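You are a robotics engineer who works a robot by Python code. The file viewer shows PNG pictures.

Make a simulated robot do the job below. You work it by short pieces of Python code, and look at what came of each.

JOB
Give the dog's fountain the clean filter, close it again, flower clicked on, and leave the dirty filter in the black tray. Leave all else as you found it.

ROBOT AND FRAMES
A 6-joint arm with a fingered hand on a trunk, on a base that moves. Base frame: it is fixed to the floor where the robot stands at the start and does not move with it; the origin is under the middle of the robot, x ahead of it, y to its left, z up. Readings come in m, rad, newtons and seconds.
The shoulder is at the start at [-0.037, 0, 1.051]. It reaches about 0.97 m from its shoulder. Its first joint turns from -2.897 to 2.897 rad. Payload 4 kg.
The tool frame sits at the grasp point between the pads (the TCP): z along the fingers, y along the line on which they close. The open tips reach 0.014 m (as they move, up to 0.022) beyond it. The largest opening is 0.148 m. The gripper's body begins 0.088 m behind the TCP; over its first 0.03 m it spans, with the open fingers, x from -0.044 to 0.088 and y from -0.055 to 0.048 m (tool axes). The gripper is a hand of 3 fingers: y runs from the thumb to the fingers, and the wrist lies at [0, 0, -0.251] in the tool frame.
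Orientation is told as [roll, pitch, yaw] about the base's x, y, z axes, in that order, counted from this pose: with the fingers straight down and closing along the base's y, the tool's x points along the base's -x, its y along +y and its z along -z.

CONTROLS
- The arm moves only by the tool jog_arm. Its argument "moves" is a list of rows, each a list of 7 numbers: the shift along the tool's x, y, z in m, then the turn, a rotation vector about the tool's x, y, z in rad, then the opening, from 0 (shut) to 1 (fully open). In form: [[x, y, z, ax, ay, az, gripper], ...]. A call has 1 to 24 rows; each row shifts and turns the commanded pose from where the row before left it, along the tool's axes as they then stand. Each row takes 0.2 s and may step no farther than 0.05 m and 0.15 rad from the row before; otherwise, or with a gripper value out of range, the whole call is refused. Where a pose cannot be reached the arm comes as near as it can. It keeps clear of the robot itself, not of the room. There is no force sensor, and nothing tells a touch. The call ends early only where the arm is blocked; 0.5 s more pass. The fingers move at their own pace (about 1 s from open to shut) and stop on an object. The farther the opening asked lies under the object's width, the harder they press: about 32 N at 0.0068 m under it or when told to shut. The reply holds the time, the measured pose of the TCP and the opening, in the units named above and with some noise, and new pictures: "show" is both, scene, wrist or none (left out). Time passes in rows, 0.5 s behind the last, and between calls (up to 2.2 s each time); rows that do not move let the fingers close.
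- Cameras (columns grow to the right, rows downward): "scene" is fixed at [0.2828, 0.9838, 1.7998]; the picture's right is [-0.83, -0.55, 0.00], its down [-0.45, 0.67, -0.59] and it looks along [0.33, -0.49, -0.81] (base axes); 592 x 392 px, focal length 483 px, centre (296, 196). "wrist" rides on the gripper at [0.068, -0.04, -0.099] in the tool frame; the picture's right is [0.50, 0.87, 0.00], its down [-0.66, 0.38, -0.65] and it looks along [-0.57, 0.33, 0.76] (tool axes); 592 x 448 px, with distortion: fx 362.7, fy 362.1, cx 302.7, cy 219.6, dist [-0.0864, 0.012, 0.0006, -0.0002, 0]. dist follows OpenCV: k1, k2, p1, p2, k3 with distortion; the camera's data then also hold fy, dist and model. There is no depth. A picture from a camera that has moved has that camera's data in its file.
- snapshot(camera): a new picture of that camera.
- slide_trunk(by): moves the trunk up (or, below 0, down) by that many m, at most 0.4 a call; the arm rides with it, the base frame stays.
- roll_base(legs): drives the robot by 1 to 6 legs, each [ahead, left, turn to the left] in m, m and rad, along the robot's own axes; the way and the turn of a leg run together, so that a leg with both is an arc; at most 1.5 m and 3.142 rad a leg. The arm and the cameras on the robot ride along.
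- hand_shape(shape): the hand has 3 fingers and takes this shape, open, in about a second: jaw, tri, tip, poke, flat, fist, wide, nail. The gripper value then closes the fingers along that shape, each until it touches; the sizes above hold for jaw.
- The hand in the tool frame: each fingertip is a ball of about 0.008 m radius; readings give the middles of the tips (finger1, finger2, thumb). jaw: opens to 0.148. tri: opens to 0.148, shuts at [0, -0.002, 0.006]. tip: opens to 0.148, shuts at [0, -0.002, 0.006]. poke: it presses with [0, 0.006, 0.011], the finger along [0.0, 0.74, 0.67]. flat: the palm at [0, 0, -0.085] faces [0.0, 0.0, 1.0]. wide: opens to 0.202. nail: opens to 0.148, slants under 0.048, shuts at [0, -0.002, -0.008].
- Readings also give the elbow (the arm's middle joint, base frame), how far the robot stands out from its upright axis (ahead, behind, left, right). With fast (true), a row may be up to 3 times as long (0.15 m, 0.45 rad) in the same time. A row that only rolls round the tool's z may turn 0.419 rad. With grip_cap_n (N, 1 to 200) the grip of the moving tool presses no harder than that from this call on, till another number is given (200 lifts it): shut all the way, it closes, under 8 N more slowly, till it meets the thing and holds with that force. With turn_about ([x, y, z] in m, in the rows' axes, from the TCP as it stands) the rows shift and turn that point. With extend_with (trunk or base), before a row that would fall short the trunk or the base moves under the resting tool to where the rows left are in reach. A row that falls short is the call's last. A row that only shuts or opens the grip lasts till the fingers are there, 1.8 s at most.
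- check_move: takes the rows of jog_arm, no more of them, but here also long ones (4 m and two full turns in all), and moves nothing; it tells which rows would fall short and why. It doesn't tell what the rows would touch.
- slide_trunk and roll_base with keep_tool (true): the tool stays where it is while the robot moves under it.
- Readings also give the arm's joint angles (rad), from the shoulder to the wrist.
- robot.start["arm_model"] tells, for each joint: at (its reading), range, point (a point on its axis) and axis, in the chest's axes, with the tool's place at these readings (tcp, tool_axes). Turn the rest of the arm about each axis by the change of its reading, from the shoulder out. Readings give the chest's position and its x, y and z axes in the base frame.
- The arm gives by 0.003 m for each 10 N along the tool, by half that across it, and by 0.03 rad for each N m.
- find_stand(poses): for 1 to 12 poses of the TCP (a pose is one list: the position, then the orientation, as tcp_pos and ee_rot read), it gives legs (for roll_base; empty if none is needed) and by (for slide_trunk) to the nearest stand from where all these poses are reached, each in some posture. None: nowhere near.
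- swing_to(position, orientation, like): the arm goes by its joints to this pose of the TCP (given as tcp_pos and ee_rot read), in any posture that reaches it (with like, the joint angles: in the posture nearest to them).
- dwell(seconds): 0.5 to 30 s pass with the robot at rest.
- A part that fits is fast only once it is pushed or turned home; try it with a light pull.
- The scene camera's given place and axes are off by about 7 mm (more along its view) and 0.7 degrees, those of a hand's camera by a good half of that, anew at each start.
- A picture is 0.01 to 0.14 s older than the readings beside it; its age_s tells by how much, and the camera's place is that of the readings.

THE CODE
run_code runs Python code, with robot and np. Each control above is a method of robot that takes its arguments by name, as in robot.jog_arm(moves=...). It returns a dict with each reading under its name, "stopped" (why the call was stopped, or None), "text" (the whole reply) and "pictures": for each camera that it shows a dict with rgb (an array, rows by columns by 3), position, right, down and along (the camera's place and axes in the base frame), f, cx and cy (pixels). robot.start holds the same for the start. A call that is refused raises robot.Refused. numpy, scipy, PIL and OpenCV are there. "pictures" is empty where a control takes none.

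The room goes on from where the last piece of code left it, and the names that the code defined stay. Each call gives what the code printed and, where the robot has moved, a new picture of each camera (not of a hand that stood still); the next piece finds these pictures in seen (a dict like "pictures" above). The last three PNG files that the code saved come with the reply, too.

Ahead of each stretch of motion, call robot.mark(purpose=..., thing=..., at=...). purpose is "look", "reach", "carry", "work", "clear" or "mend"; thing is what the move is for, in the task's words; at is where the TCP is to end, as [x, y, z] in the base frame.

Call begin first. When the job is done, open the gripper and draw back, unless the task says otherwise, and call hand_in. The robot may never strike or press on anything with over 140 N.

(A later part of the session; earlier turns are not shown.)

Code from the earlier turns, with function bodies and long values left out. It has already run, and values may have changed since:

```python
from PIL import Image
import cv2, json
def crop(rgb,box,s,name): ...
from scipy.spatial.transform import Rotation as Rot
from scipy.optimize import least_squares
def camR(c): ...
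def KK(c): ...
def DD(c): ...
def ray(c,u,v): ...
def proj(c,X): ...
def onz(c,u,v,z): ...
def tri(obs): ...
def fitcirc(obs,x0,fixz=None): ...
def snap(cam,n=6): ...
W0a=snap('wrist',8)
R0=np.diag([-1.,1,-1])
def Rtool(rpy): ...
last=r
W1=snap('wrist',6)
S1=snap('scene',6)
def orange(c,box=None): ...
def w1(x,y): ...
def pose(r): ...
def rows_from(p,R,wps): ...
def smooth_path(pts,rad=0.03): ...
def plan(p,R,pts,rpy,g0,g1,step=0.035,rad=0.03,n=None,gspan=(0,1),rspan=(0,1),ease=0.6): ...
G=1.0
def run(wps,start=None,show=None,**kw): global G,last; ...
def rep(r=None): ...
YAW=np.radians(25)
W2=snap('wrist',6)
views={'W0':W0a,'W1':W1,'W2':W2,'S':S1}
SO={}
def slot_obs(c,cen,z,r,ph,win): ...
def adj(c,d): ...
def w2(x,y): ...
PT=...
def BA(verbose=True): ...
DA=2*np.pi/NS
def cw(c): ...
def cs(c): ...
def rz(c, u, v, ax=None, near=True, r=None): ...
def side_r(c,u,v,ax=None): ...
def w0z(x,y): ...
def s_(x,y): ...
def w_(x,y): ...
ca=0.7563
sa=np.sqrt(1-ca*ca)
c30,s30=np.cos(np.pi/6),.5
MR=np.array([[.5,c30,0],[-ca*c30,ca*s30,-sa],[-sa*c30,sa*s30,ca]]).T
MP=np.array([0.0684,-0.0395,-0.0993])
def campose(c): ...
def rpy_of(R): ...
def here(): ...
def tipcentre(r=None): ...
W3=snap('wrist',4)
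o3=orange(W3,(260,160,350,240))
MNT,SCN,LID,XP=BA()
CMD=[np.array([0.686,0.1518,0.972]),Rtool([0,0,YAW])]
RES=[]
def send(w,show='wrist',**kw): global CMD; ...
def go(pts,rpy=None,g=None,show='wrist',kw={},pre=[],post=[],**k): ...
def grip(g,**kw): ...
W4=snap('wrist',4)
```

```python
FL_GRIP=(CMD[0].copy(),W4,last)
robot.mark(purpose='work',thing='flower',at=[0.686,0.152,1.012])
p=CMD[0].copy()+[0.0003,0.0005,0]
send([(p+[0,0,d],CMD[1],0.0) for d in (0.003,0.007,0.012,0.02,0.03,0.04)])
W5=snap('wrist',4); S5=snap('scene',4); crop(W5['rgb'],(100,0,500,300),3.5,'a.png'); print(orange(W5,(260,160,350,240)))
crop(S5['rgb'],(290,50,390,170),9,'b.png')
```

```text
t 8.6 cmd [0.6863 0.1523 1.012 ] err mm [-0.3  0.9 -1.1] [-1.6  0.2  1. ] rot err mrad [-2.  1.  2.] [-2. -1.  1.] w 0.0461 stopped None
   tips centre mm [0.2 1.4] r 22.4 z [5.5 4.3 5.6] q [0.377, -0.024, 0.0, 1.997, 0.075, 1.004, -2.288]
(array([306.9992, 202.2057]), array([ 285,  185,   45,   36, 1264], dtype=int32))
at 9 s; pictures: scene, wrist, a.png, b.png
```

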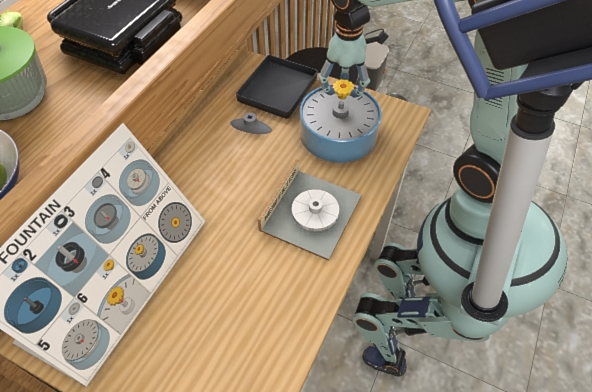

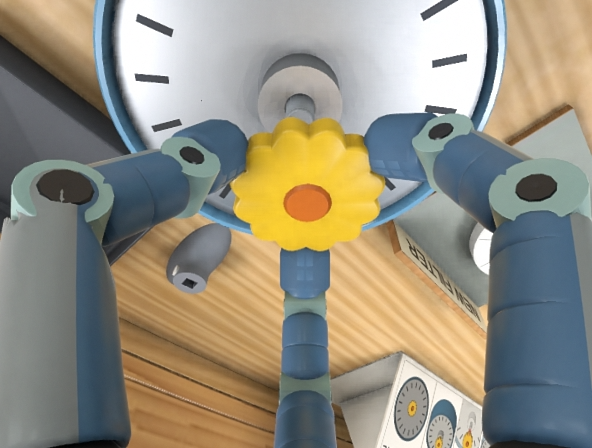

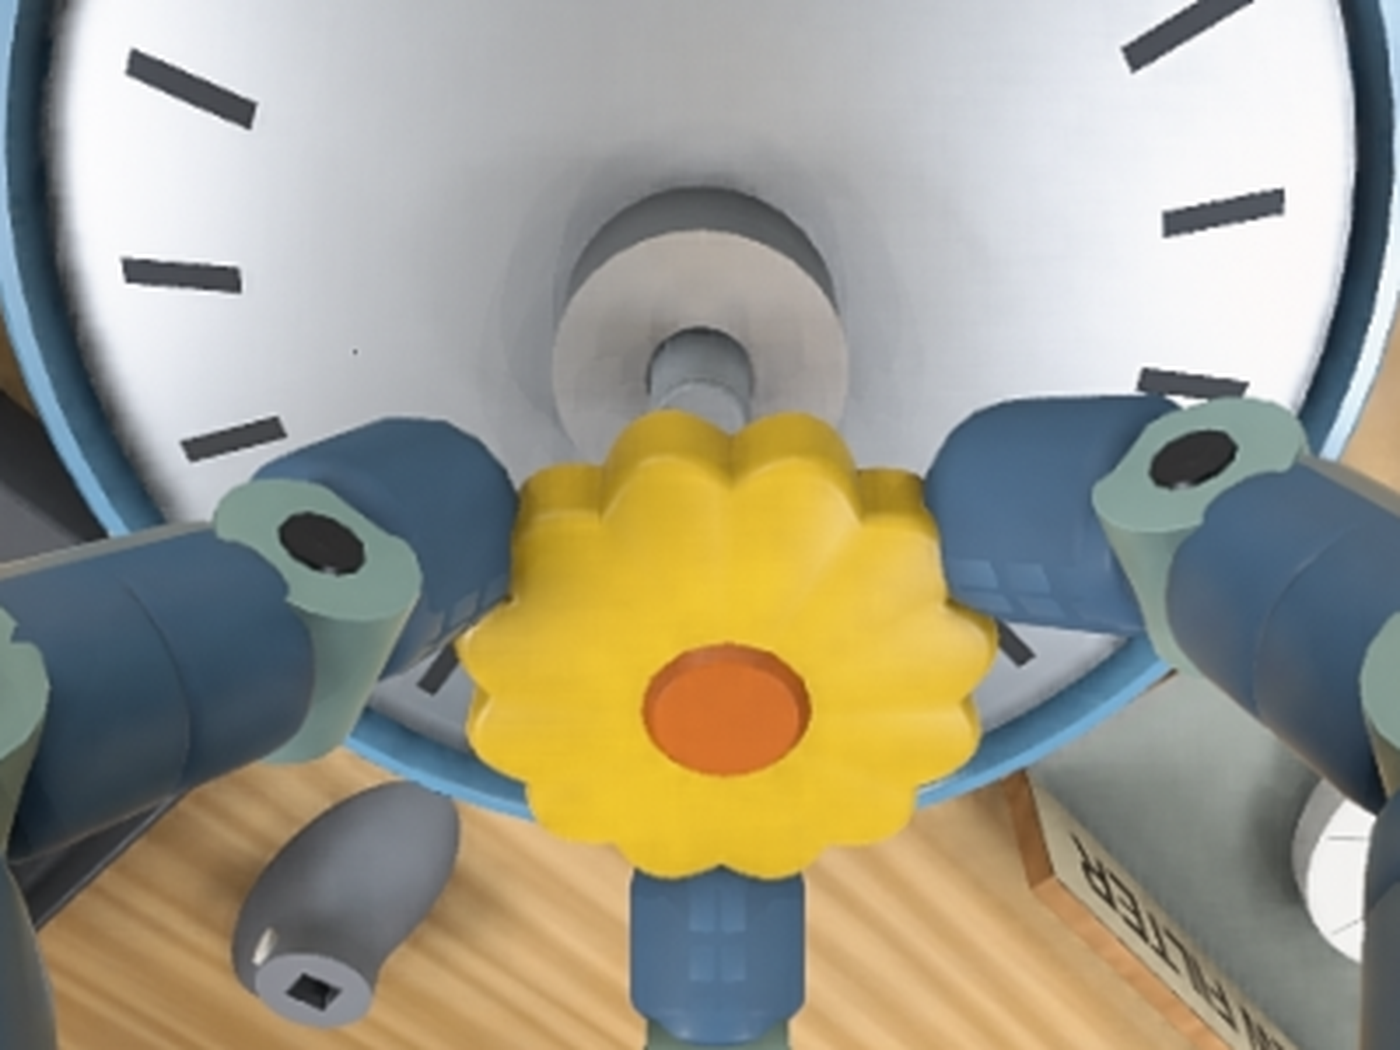

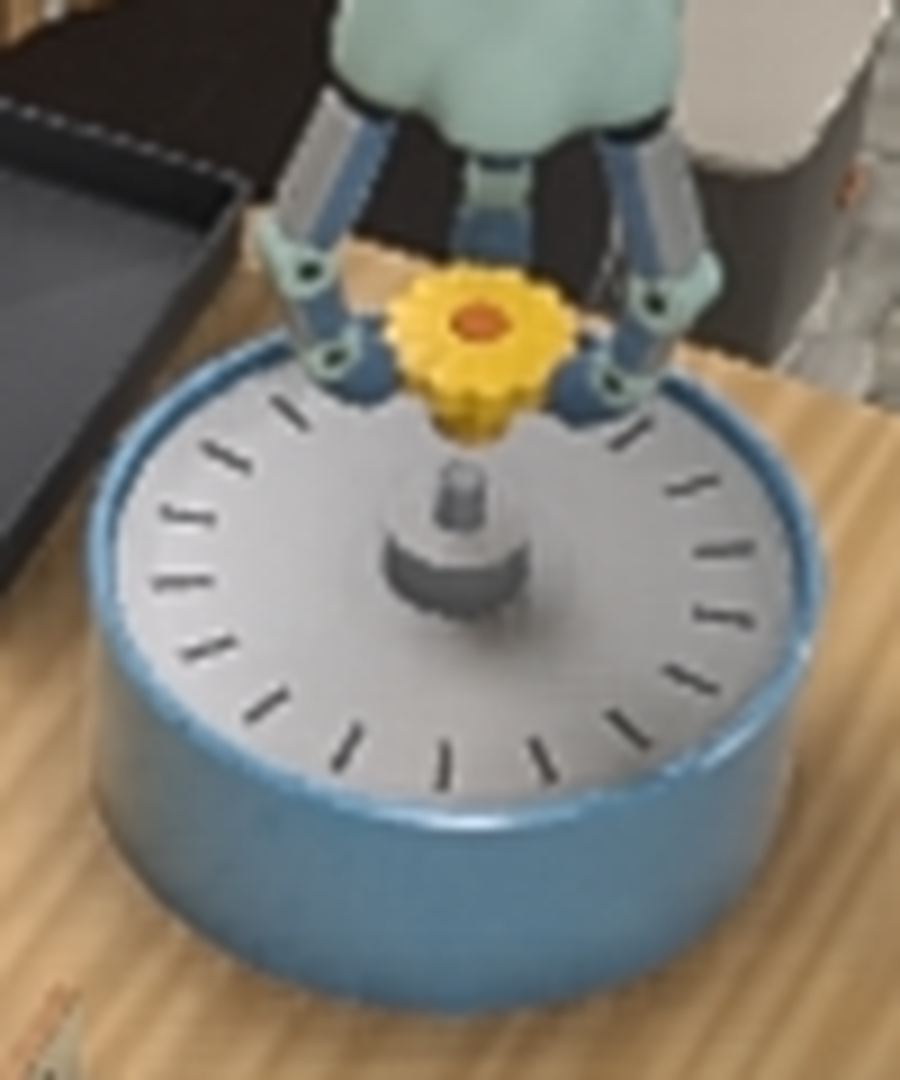

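```python
TZ=0.8402
def topview(c,z,x0=0.42,x1=1.15,y0=-0.12,y1=0.80,s=1300):
    xs=np.arange(x1,x0,-1/s); ys=np.arange(y1,y0,-1/s)
    Xg,Yg=np.meshgrid(xs,ys,indexing='ij'); Pn=np.stack([Xg.ravel(),Yg.ravel(),np.full(Xg.size,z)],1)
    Y=(Pn-c['position'])@camR(c); a=Y[:,0]/Y[:,2]; b=Y[:,1]/Y[:,2]; D=DD(c); r2_=a*a+b*b; f=1+D[0]*r2_+D[1]*r2_**2
    K=KK(c); u=(K[0,0]*a*f+K[0,2]).reshape(Xg.shape).astype(np.float32); v=(K[1,1]*b*f+K[1,2]).reshape(Xg.shape).astype(np.float32)
    im=cv2.remap(c['rgb'],u,v,cv2.INTER_CUBIC)
    for x in np.arange(np.ceil(x0*10)/10,x1,0.1):
        cv2.line(im,(0,int((x1-x)*s)),(im.shape[1],int((x1-x)*s)),(0,0,255),1); cv2.putText(im,'x%.1f'%x,(2,int((x1-x)*s)-3),0,.5,(0,0,255))
    for y in np.arange(np.ceil(y0*10)/10,y1,0.1):
        cv2.line(im,(int((y1-y)*s),0),(int((y1-y)*s),im.shape[0]),(0,0,255),1); cv2.putText(im,'y%.1f'%y,(int((y1-y)*s)+2,12),0,.5,(0,0,255))
    return im
Image.fromarray(topview(cs(S1),TZ)).save('a.png')
print('sign top end',tri([s_(440,598),(cw(W2),*w2(1008,787))]))
print('card side', onz(cw(W1),420,357,TZ),onz(cw(W1),507,301,TZ),onz(cw(W2),402,358,TZ))
c=cw(W5); 
def w5(x,y): return (100+x/3.5-.36,y/3.5-.36)
print('tube r',side_r(c,*w5(650,410)),side_r(c,*w5(750,410)),'hole r',side_r(c,*w5(644,375)),side_r(c,*w5(755,375)),'hub r',side_r(c,*w5(553,360)),side_r(c,*w5(849,360)))
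print('tube top',rz(c,*w5(700,381),r=0.0065),'hub top',rz(c,*w5(700,230),r=0.0205),rz(c,*w5(700,327),r=0.0075))
```

```text
sign top end (array([0.7055, 0.3251, 0.8905]), [np.float64(0.001783227149968489), np.float64(0.0017832271499684815)])
card side [0.9945 0.611  0.8402] [0.8062 0.5867 0.8402] [0.805  0.5818 0.8402]
tube r 0.0077475641703516965 -0.00603121195528742 hole r 0.009009683855584247 -0.007054365804494603 hub r 0.02191565414453736 -0.020525483910630454
tube top 0.9521803675985865 hub top 0.9341639301766673 0.9361320032118554
at 9 s; pictures: a.png
```

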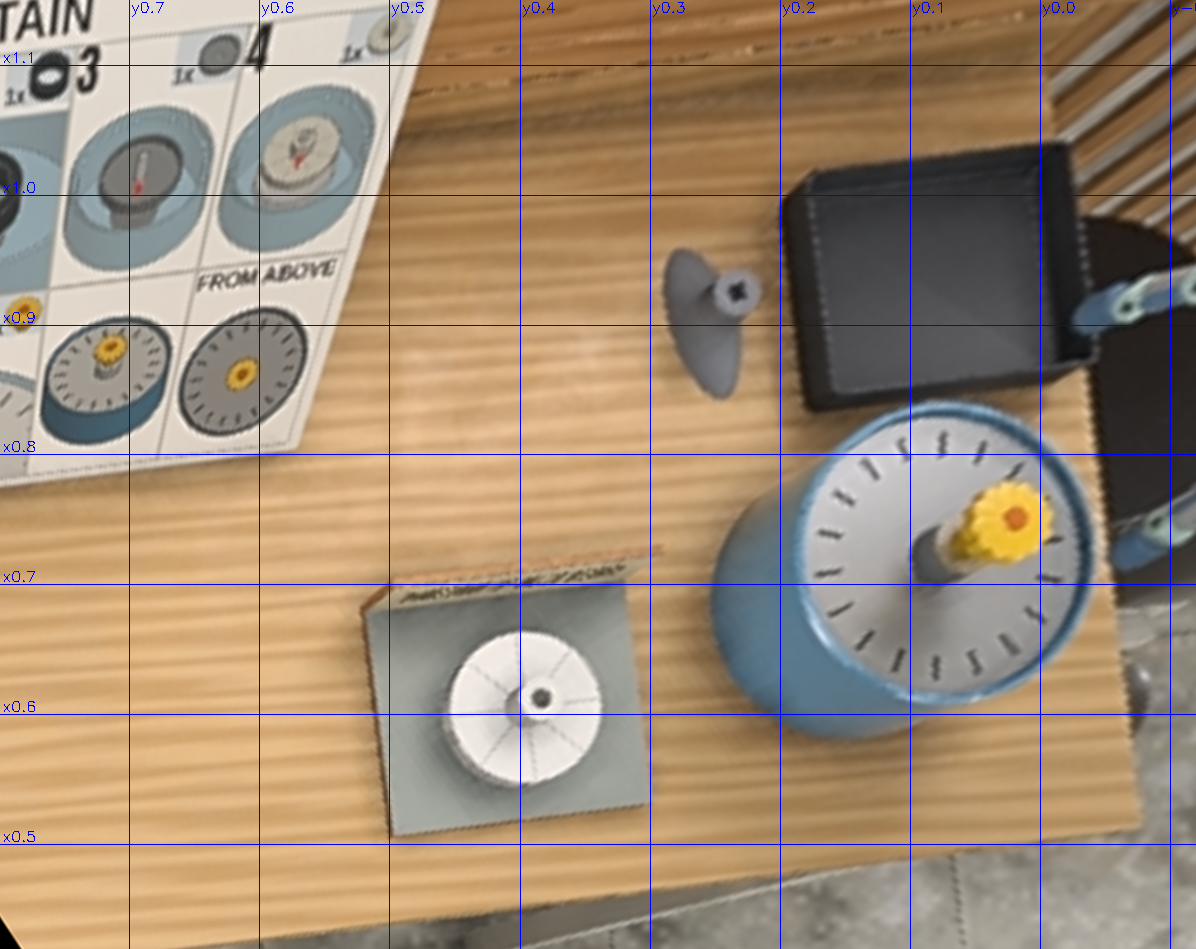

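```python
FLP=np.array([0.795,0.34,0.8735])
robot.mark(purpose='carry',thing='flower',at=FLP.tolist())
w=plan(*CMD,[[FLP[0],FLP[1],1.005],FLP+[0,0,0.012]],CMD[1],0,0,rad=0.09,step=0.045)
w+=[(FLP+[0,0,d],CMD[1],0.) for d in (0.006,0.002,0.0)]
send(w)
W6=snap('wrist',4); S6=snap('scene',4); crop(W6['rgb'],(100,0,500,300),3.5,'a.png'); print(orange(W6,(260,160,350,240)))
crop(S6['rgb'],(210,90,310,190),9,'b.png')
```

```text
t 11.3 cmd [0.795  0.34   0.8735] err mm [ 0.6  1.6 -0.3] [-1.5  2.   1.8] rot err mrad [ 7. -0. -6.] [ 5.  2. -5.] w 0.0462 stopped None
   tips centre mm [-0.6  1.5] r 22.6 z [5.2 5.  5.6] q [-0.077, 0.415, 0.0, 1.752, -0.012, 0.794, -1.784]
(array([305.7612, 202.738 ]), array([ 284,  186,   45,   35, 1252], dtype=int32))
at 11 s; pictures: scene, wrist, a.png, b.png
```

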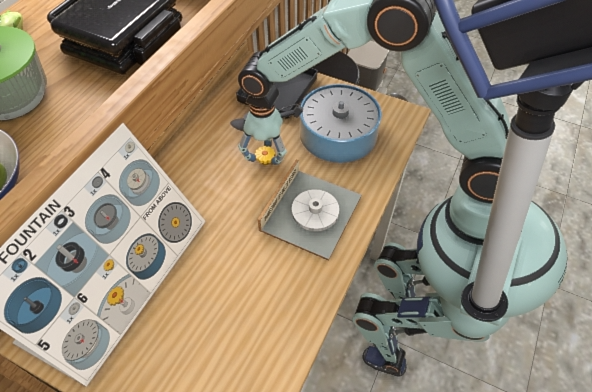

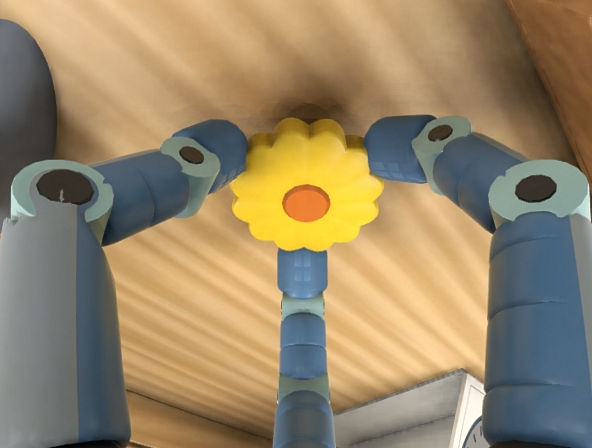

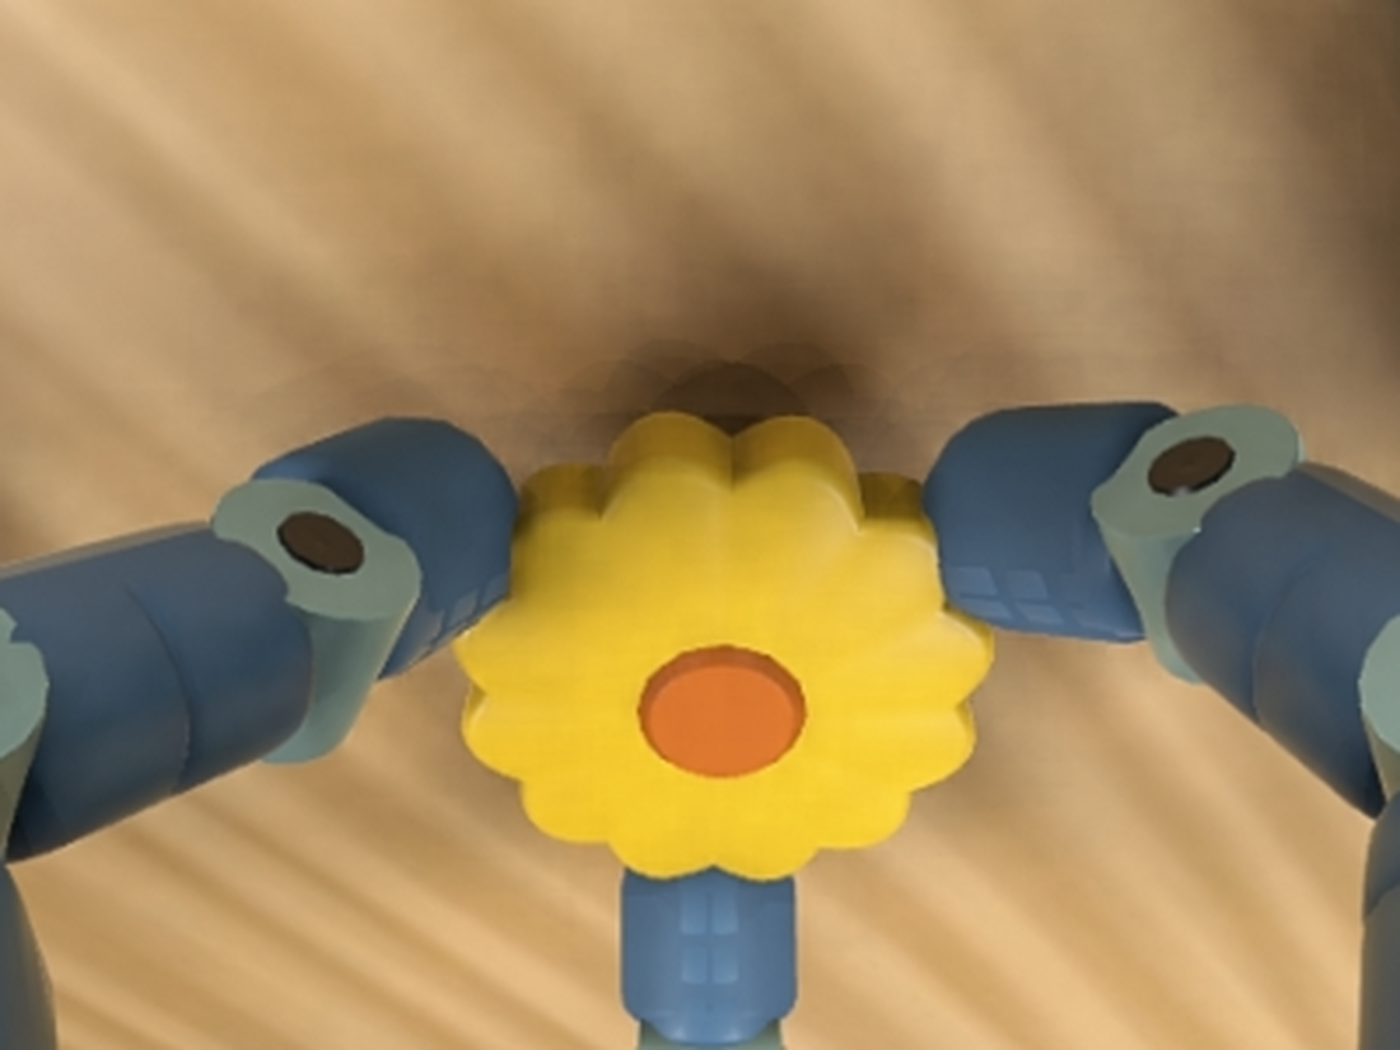

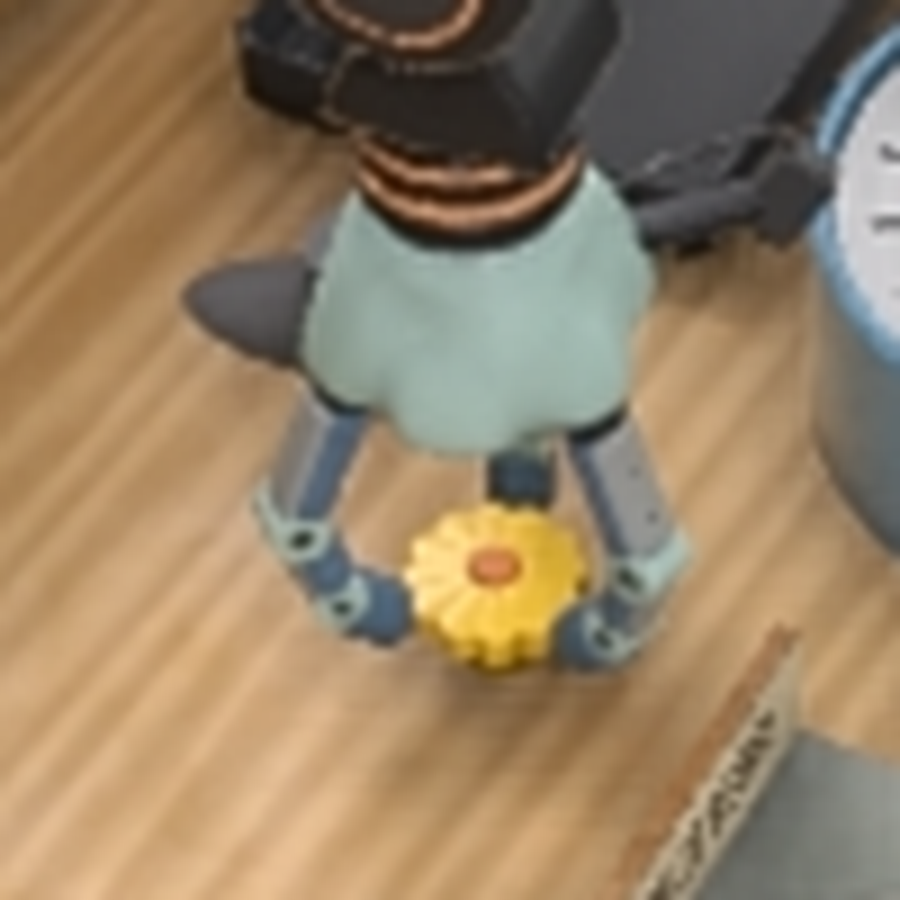

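```python
c=cw(W6)
pet6=[(667,480),(795,482),(463,645),(990,650),(665,878),(765,880),(470,730),(968,735)]
p6,R6=campose(W6)
ztop=p6[2]-(0.972-0.9708)
o=onz(c,305.76,202.74,p6[2]+0.0012); print('orange',o,'tcp',p6)
ax=o[:2]
print('r',side_r(c,*w5(455,645),ax),side_r(c,*w5(994,650),ax))
for nm,pp in dict(top=(667,461),bot=(667,411),mirror=(660,340),top2=(793,466),bot2=(793,416),mirror2=(800,343)).items(): print(nm,rz(c,*w5(*pp),ax,r=0.0269))
print('mirror stem/petal junction',rz(c,*w5(730,362),ax,r=0.012))
im=W6['rgb'][70:150,230:380].astype(float); im=np.clip((im-30)*2,0,255).astype(np.uint8)
Image.fromarray(im).resize((1500,800),Image.BICUBIC).save('a.png')
```

```text
orange [0.7929 0.3429 0.8765] tcp [0.7935 0.342  0.8753]
r 0.026307262312330392 -0.026615261301079617
top 0.8754468715627104
bot 0.8657537473298975
mirror 0.8489653513118108
top2 0.8759552836813893
bot2 0.8661290263905631
mirror2 0.848254702186397
mirror stem/petal junction 0.8213585690937665
at 11 s; pictures: a.png
```

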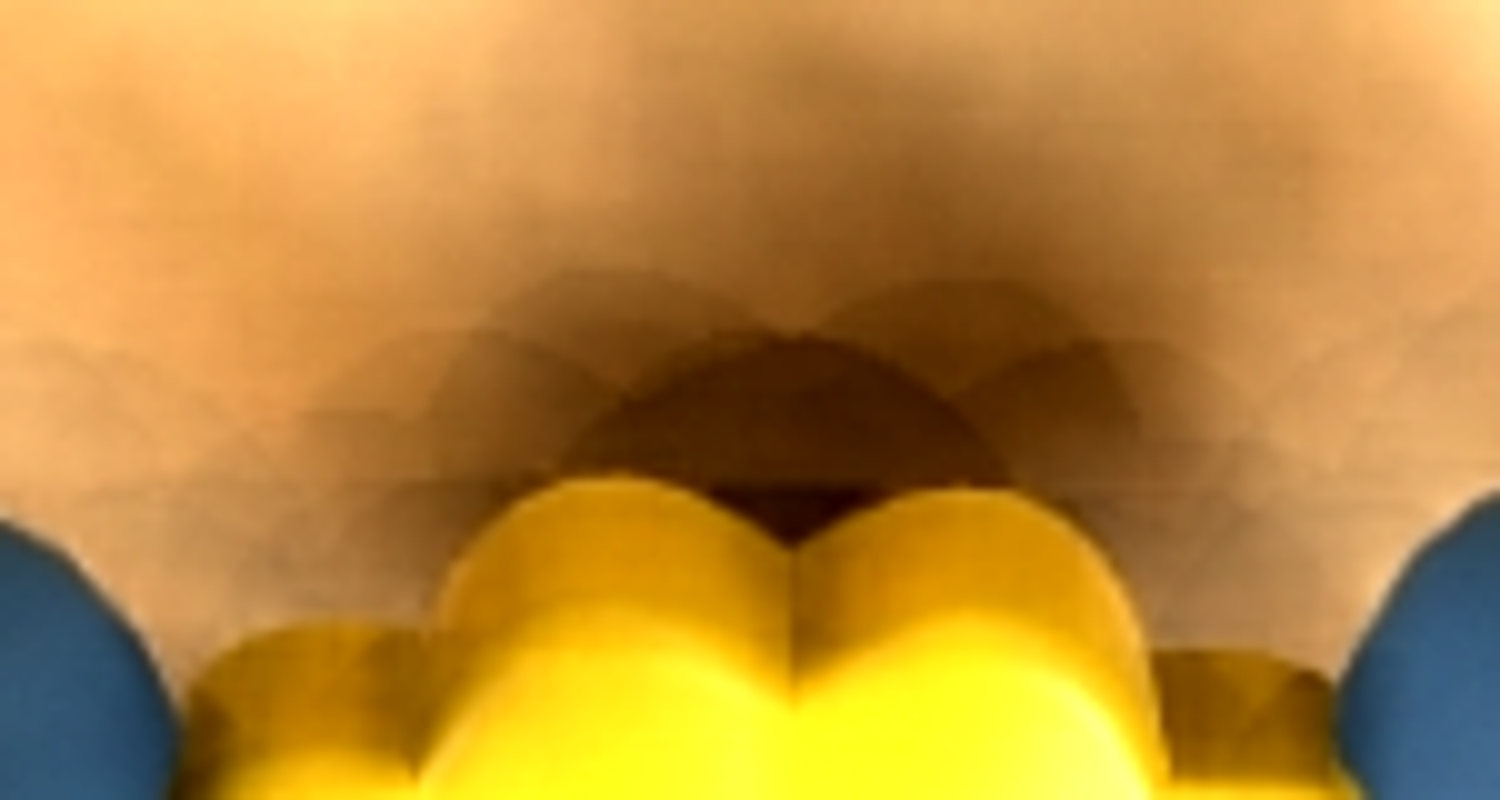

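```python
robot.mark(purpose='clear',thing='flower',at=[0.795,0.34,0.91])
send([(CMD[0],CMD[1],0.36),(CMD[0],CMD[1],0.46)])
W7=snap('wrist',4); print(orange(W7,(260,160,350,240)))
o7=orange(W7,(260,160,350,240))[0]
crop(W7['rgb'],(100,0,500,300),3,'a.png')
```

```text
t 12.7 cmd [0.795  0.34   0.8735] err mm [ 0.7  1.6 -0.2] [-1.4  1.9  2. ] rot err mrad [ 7. -0. -6.] [ 5.  2. -5.] w 0.0678 stopped None
   tips centre mm [-0.2 -0.5] r 33.7 z [6.4 5.9 6.5] q [-0.077, 0.415, 0.0, 1.752, -0.012, 0.794, -1.784]
(array([305.9274, 201.3043]), array([ 284,  184,   45,   36, 1239], dtype=int32))
at 13 s; pictures: scene, wrist, a.png
```

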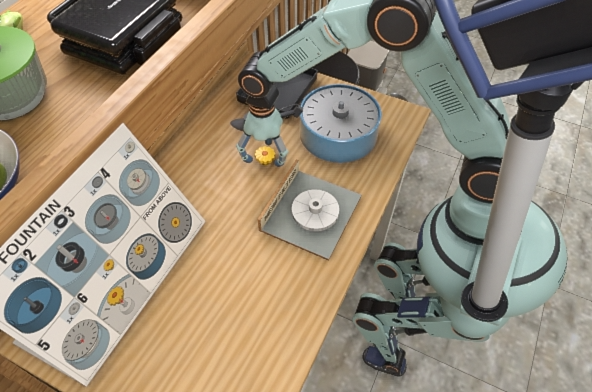

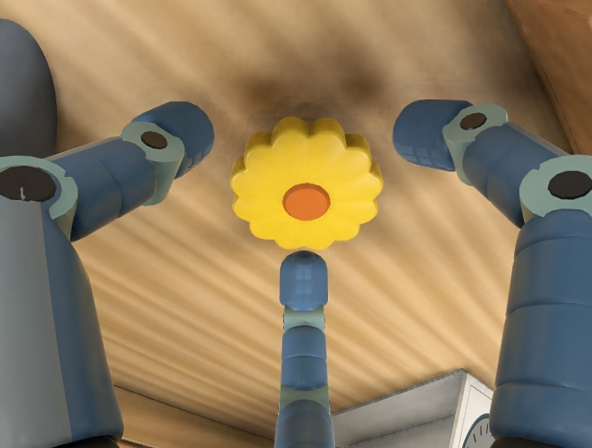

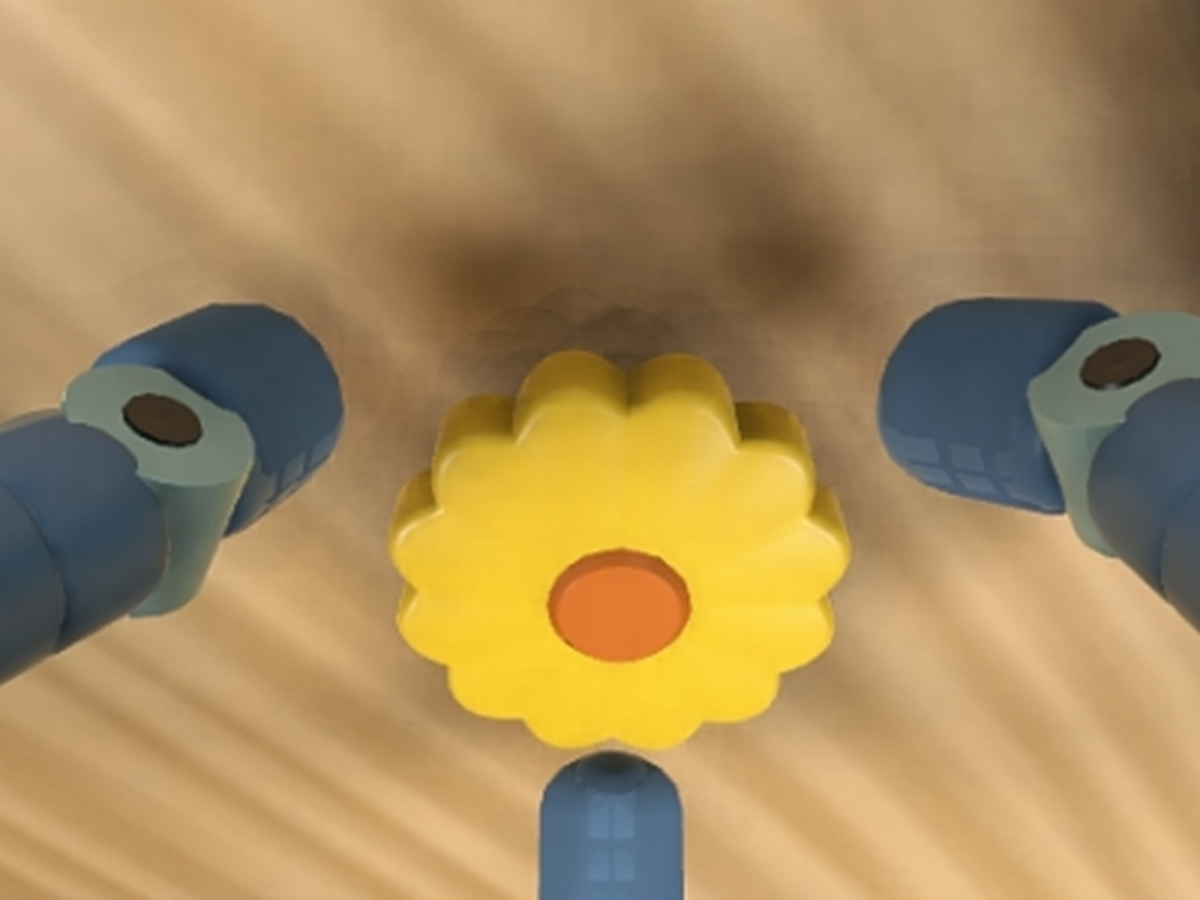

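```python
FL_REST=(CMD[0].copy(),W7)
robot.mark(purpose='reach',thing='lid',at=[0.686,0.152,0.9365])
A=np.array([0.686,0.152])
w=plan(*CMD,[[FLP[0],FLP[1],1.0],[*A,1.0],[*A,0.946]],CMD[1],0.46,0.40,rad=[0.07,0.035],step=0.045,gspan=(.4,.9))
w+=[(np.r_[A,z],CMD[1],0.40) for z in (0.940,0.937)]
send(w)
W8=snap('wrist',4); crop(W8['rgb'],(100,60,500,360),3.5,'a.png')
```

```text
t 15.8 cmd [0.686 0.152 0.937] err mm [-0.8  1.7 -0.9] [-1.4  2.  -1.1] rot err mrad [ 7. -0. -6.] [ 3.  2. -6.] w 0.0605 stopped None
   tips centre mm [-0.3  1. ] r 29.7 z [5.6 5.6 4.3] q [0.367, 0.089, 0.0, 2.1, 0.096, 0.789, -2.297]
at 16 s; pictures: scene, wrist, a.png
```

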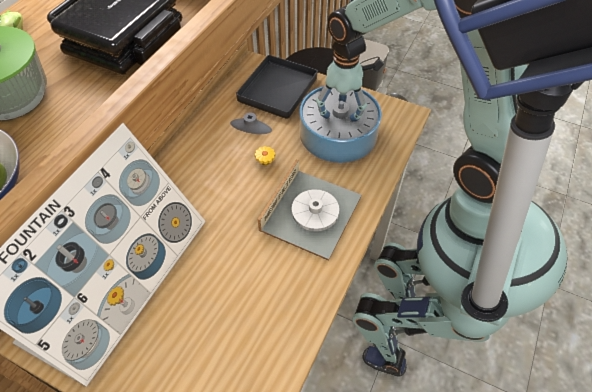

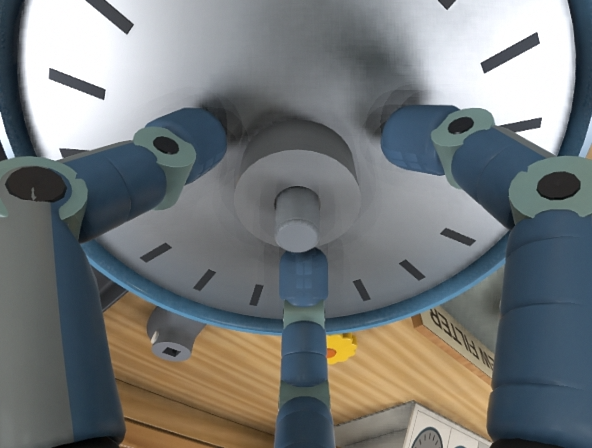

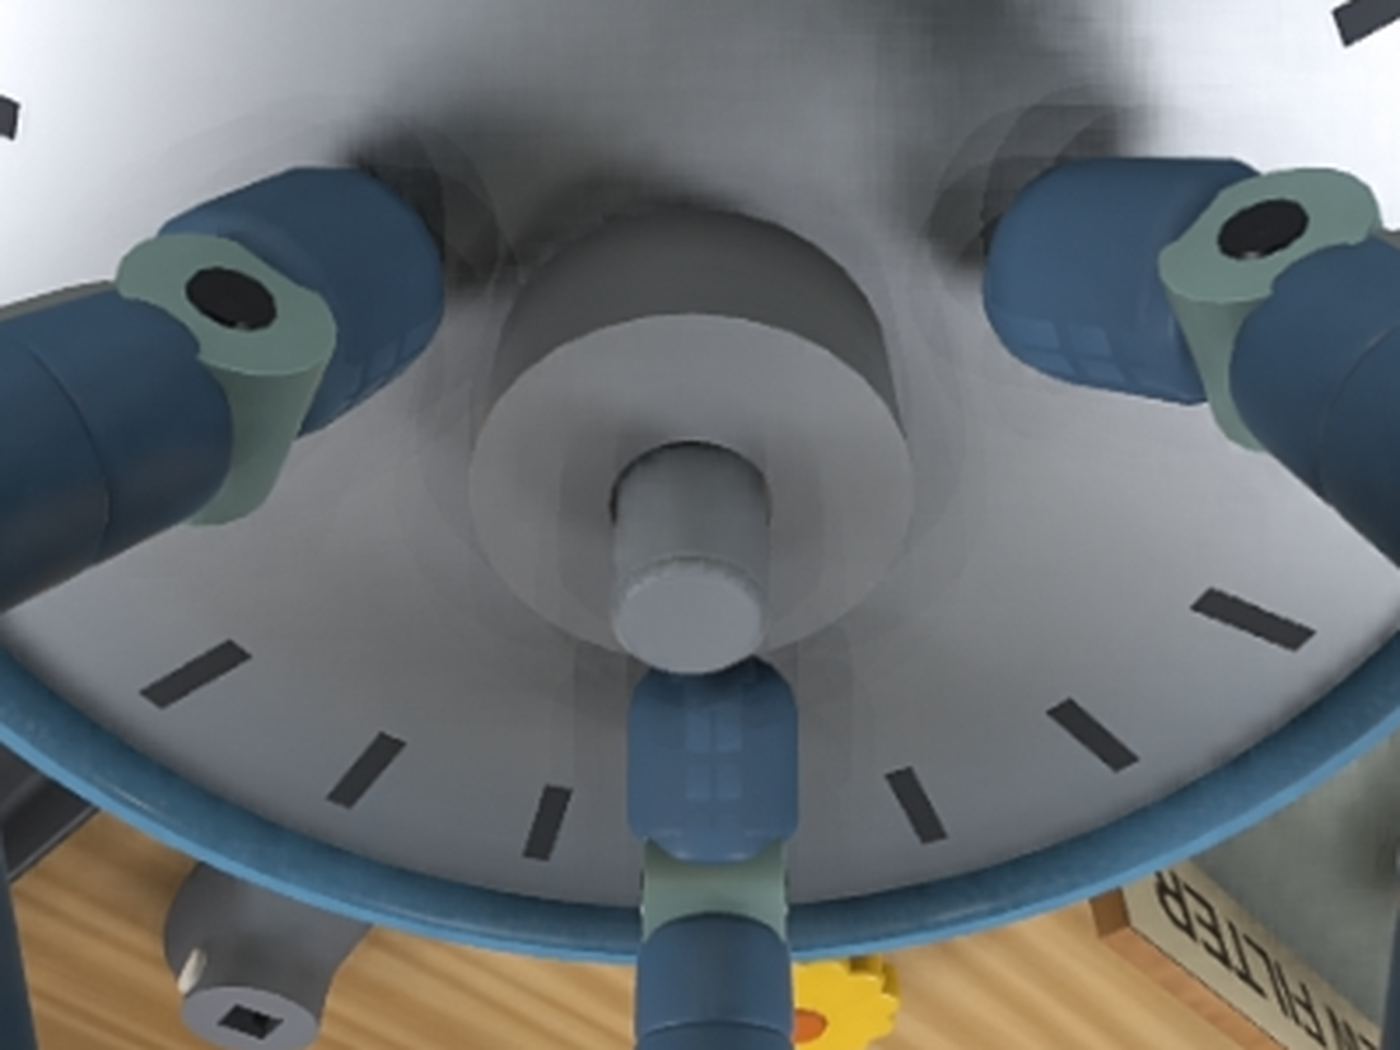

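```python
def toolpose_corr(c,pv):
    # pose of the tool when the camera (given) is corrected by pv
    return campose(adj(c,pv))
def locate(c,L=None,win=21,verbose=True,free=False):
    L=LID if L is None else L
    so=slot_obs(cw(c),L[:2],L[2],L[3],L[4],win); o=np.array(so); a=L[4]+o[:,0]*DA
    X=np.stack([L[0]+L[3]*np.cos(a),L[1]+L[3]*np.sin(a),L[2]+0*a],1)
    def res(d): return np.r_[((proj(cw(adj(c,d)),X)-o[:,1:])/0.3).ravel(),d[:3]/0.003,d[3:]/0.004]
    r=least_squares(res,np.zeros(6),loss='cauchy',x_scale=0.001)
    p,R=toolpose_corr(c,r.x)
    if verbose: print('slots',len(so),'res',np.linalg.norm(r.fun[:-6].reshape(-1,2)*.3,axis=1).round(1),'d',r.x,'\n  tool',p,rpy_of(R),'axis in tool',R.T@(np.r_[L[:2],p[2]-0.006]-p))
    return p,R,adj(c,r.x)
for n,c in dict(W2=W2,W3=W3,W4=W4,W5=W5,W8=W8).items():
    print(n,campose(c)[0]); out=locate(c)
c8=cw(out[2])
def w8(x,y): return (100+x/3.5-.36,60+y/3.5-.36)
hub=[(470,490),(913,490),(692,314),(560,345),(830,350),(500,570),(880,575),(590,640),(800,640)]
for z in (0.936,0.937,0.938): print(fitcirc([(c8,*w8(*p)) for p in hub],[.686,.152,.937,.02],z))
tube=[(615,617),(764,617),(690,562),(690,673),(637,578),(742,655)]
for z in (0.952,0.953,0.954): print(fitcirc([(c8,*w8(*p)) for p in tube],[.686,.152,.937,.006],z))
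print('tube r',side_r(c8,*w8(613,560),LID[:2]),side_r(c8,*w8(768,560),LID[:2]),'hole',side_r(c8,*w8(611,505),LID[:2]),side_r(c8,*w8(772,505),LID[:2]), 'hub bot',rz(c8,*w8(690,207),LID[:2],r=.0207))
```

```text
W2 [0.6847 0.1535 1.0013]
slots 10 res [ 0.   0.1  0.2  0.1  0.1  0.1  0.   0.1 10.3  0.1] d [ 0.0004 -0.0005 -0.0006 -0.0018 -0.0007  0.0004] 
  tool [0.6842 0.1531 1.0015] [-0.0027 -0.0001  0.4381] axis in tool [-0.001  -0.0019  0.006 ]
W3 [0.686  0.1514 0.9717]
slots 9 res [0.1 2.2 2.4 0.3 0.2 0.1 0.4 0.  0.2] d [-0.0002  0.0009  0.     -0.0005  0.0009 -0.0012] 
  tool [0.6865 0.152  0.9723] [-0.0003 -0.0003  0.4377] axis in tool [0.0006 0.0001 0.006 ]
W4 [0.6869 0.1514 0.9715]
slots 10 res [0.1 2.4 8.6 2.7 0.2 7.2 0.2 0.3 0.  0.1] d [-0.0001 -0.     -0.0005 -0.0006  0.0004 -0.0001] 
  tool [0.6868 0.1511 0.972 ] [-0.0008 -0.0001  0.4364] axis in tool [0.0005 0.001  0.006 ]
W5 [0.6847 0.1525 1.013 ]
slots 5 res [4.1 0.  0.  0.  0. ] d [ 0.0001 -0.      0.0021  0.0002 -0.0002 -0.0001] 
  tool [0.6854 0.1536 1.0114] [-0.0021  0.0003  0.437 ] axis in tool [ 0.0003 -0.0018  0.006 ]
W8 [0.6846 0.154  0.9359]
slots 10 res [ 0.2  0.1  0.2  0.2  0.3 10.3  1.3  0.1 16.1  0.3] d [ 0.0001 -0.0005  0.0007 -0.0022 -0.0025  0.0005] 
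  tool [0.6849 0.1541 0.9352] [ 0.0036 -0.002   0.4284] axis in tool [ 0.     -0.0025  0.006 ]
(array([0.6872, 0.1541, 0.936 , 0.0217]), np.float64(0.00029086236089854653))
(array([0.6868, 0.1534, 0.937 , 0.0215]), np.float64(0.0002878655624737776))
(array([0.6863, 0.1527, 0.938 , 0.0213]), np.float64(0.00028486878102112687))
(array([0.6874, 0.154 , 0.952 , 0.0067]), np.float64(0.00019606320280217675))
(array([0.6868, 0.1532, 0.953 , 0.0066]), np.float64(0.00019364435040754822))
(array([0.6863, 0.1524, 0.954 , 0.0066]), np.float64(0.00019122763145238645))
tube r 0.006845055216902075 -0.007140000780972516 hole 0.007439923326942974 -0.007827029039237942 hub bot 0.9184417422842208
at 16 s; pictures: none, as the robot has not moved
```

```python
CMD=[np.array([0.6849,0.1541,0.9355]),Rtool([0.0045,0,0.430])]
T=np.array([0.6861,0.1515,0.9367]);RY=Rtool([0,0,YAW])
send([(T,RY,0.36),(T,RY,0.0)],grip_cap_n=25)
W9=snap('wrist',4); crop(W9['rgb'],(100,60,500,360),3.5,'a.png'); o9=locate(W9)
```

```text
t 18.0 cmd [0.6861 0.1515 0.9367] err mm [ 0.7 -0.9 -1.8] [-0.1 -2.3 -0.3] rot err mrad [-4. -2.  2.] [-2. -3.  1.] w 0.0358 stopped None
   tips centre mm [-0.8  1.9] r 17.2 z [6.6 5.3 5.1] q [0.372, 0.089, 0.0, 2.096, 0.091, 0.787, -2.306]
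slots 10 res [0.2 0.1 0.4 0.6 2.6 0.1 0.5 0.1 0.  0.3] d [ 0.0005  0.0008  0.002  -0.0044 -0.004   0.0147] 
  tool [0.6873 0.1511 0.9358] [ 0.0052 -0.0023  0.4233] axis in tool [0.001  0.0012 0.006 ]
at 18 s; pictures: scene, wrist, a.png
```

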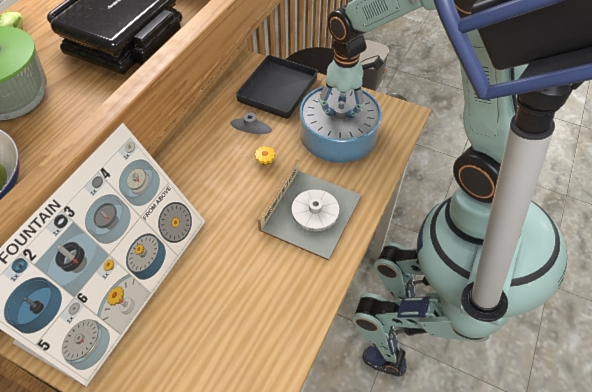

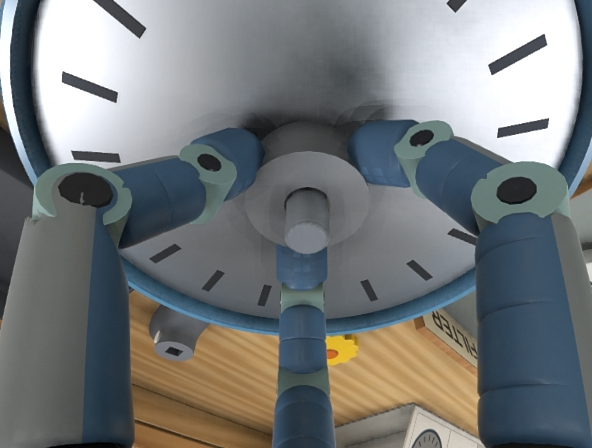

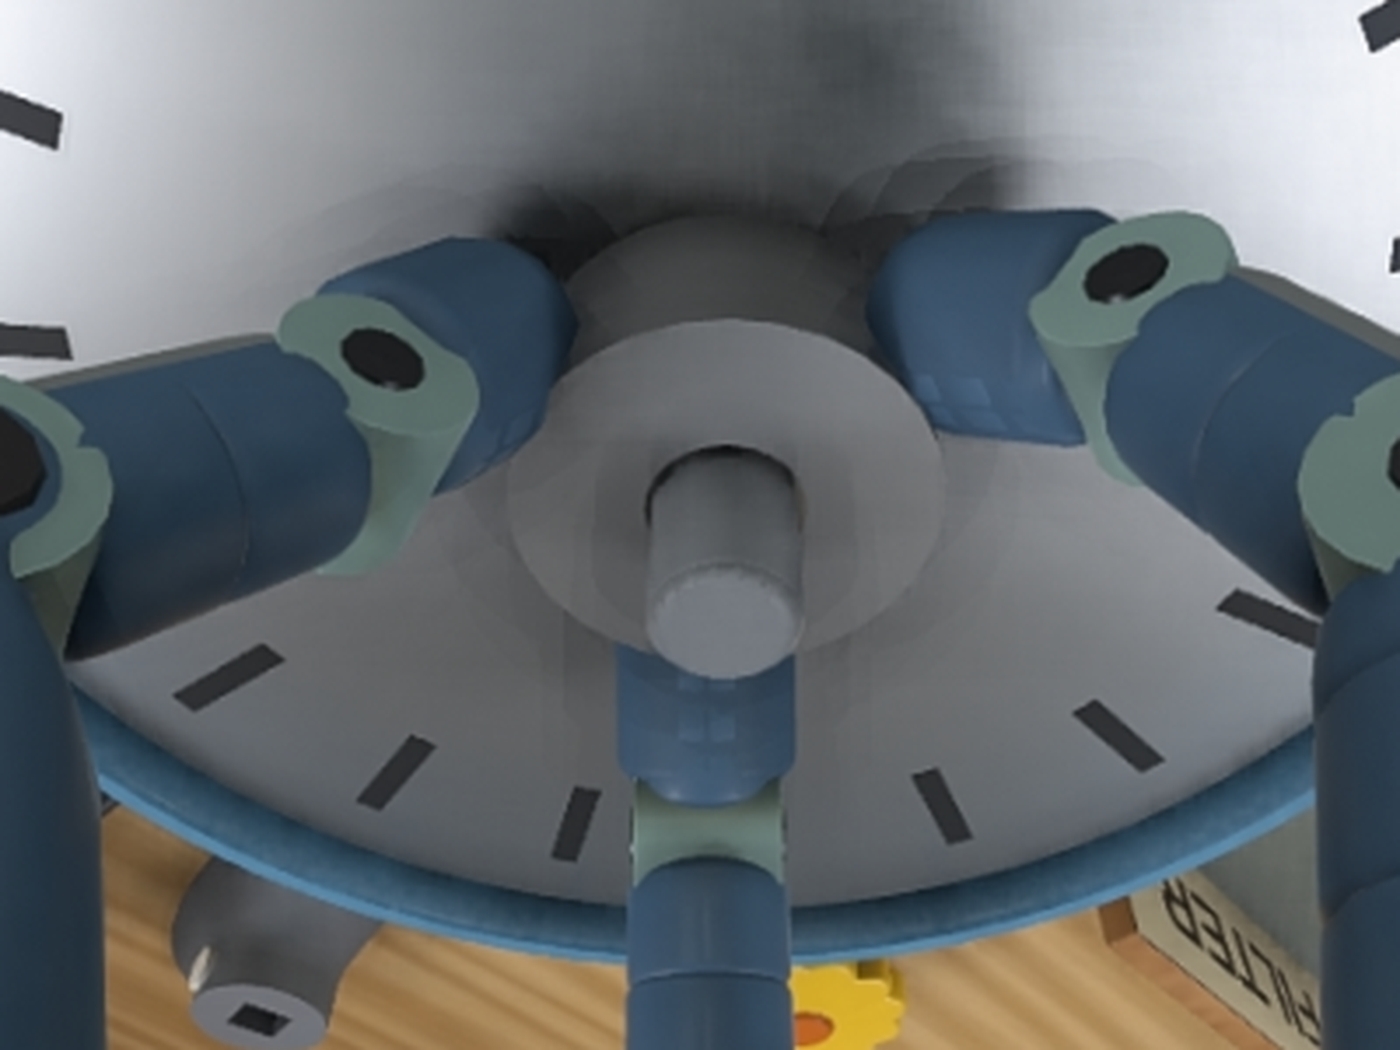

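```python
S9=snap('scene',6)
LID_GRIP=(CMD[0].copy(),W9,S9,last)
robot.mark(purpose='carry',thing='lid',at=[0.90,0.47,0.862])
p=CMD[0].copy()+[-0.0004,0.0005,0]
send([(p+[0,0,d],CMD[1],0.0) for d in (0.004,0.012,0.024,0.038,0.05,0.056)])
W10=snap('wrist',4); S10=snap('scene',6); crop(W10['rgb'],(0,0,592,448),2.4,'a.png')
crop(S10['rgb'],(285,50,395,170),9,'b.png')
```

```text
t 19.6 cmd [0.6857 0.152  0.9927] err mm [ 0.6 -2.7  1. ] [-1.3 -1.8  1.9] rot err mrad [-4. -2.  2.] [-3. -3.  2.] w 0.0365 stopped None
   tips centre mm [0.3 2.5] r 17.0 z [5.9 5.5 5.3] q [0.382, -0.002, 0.0, 2.023, 0.08, 0.953, -2.3]
at 20 s; pictures: scene, wrist, a.png, b.png
```

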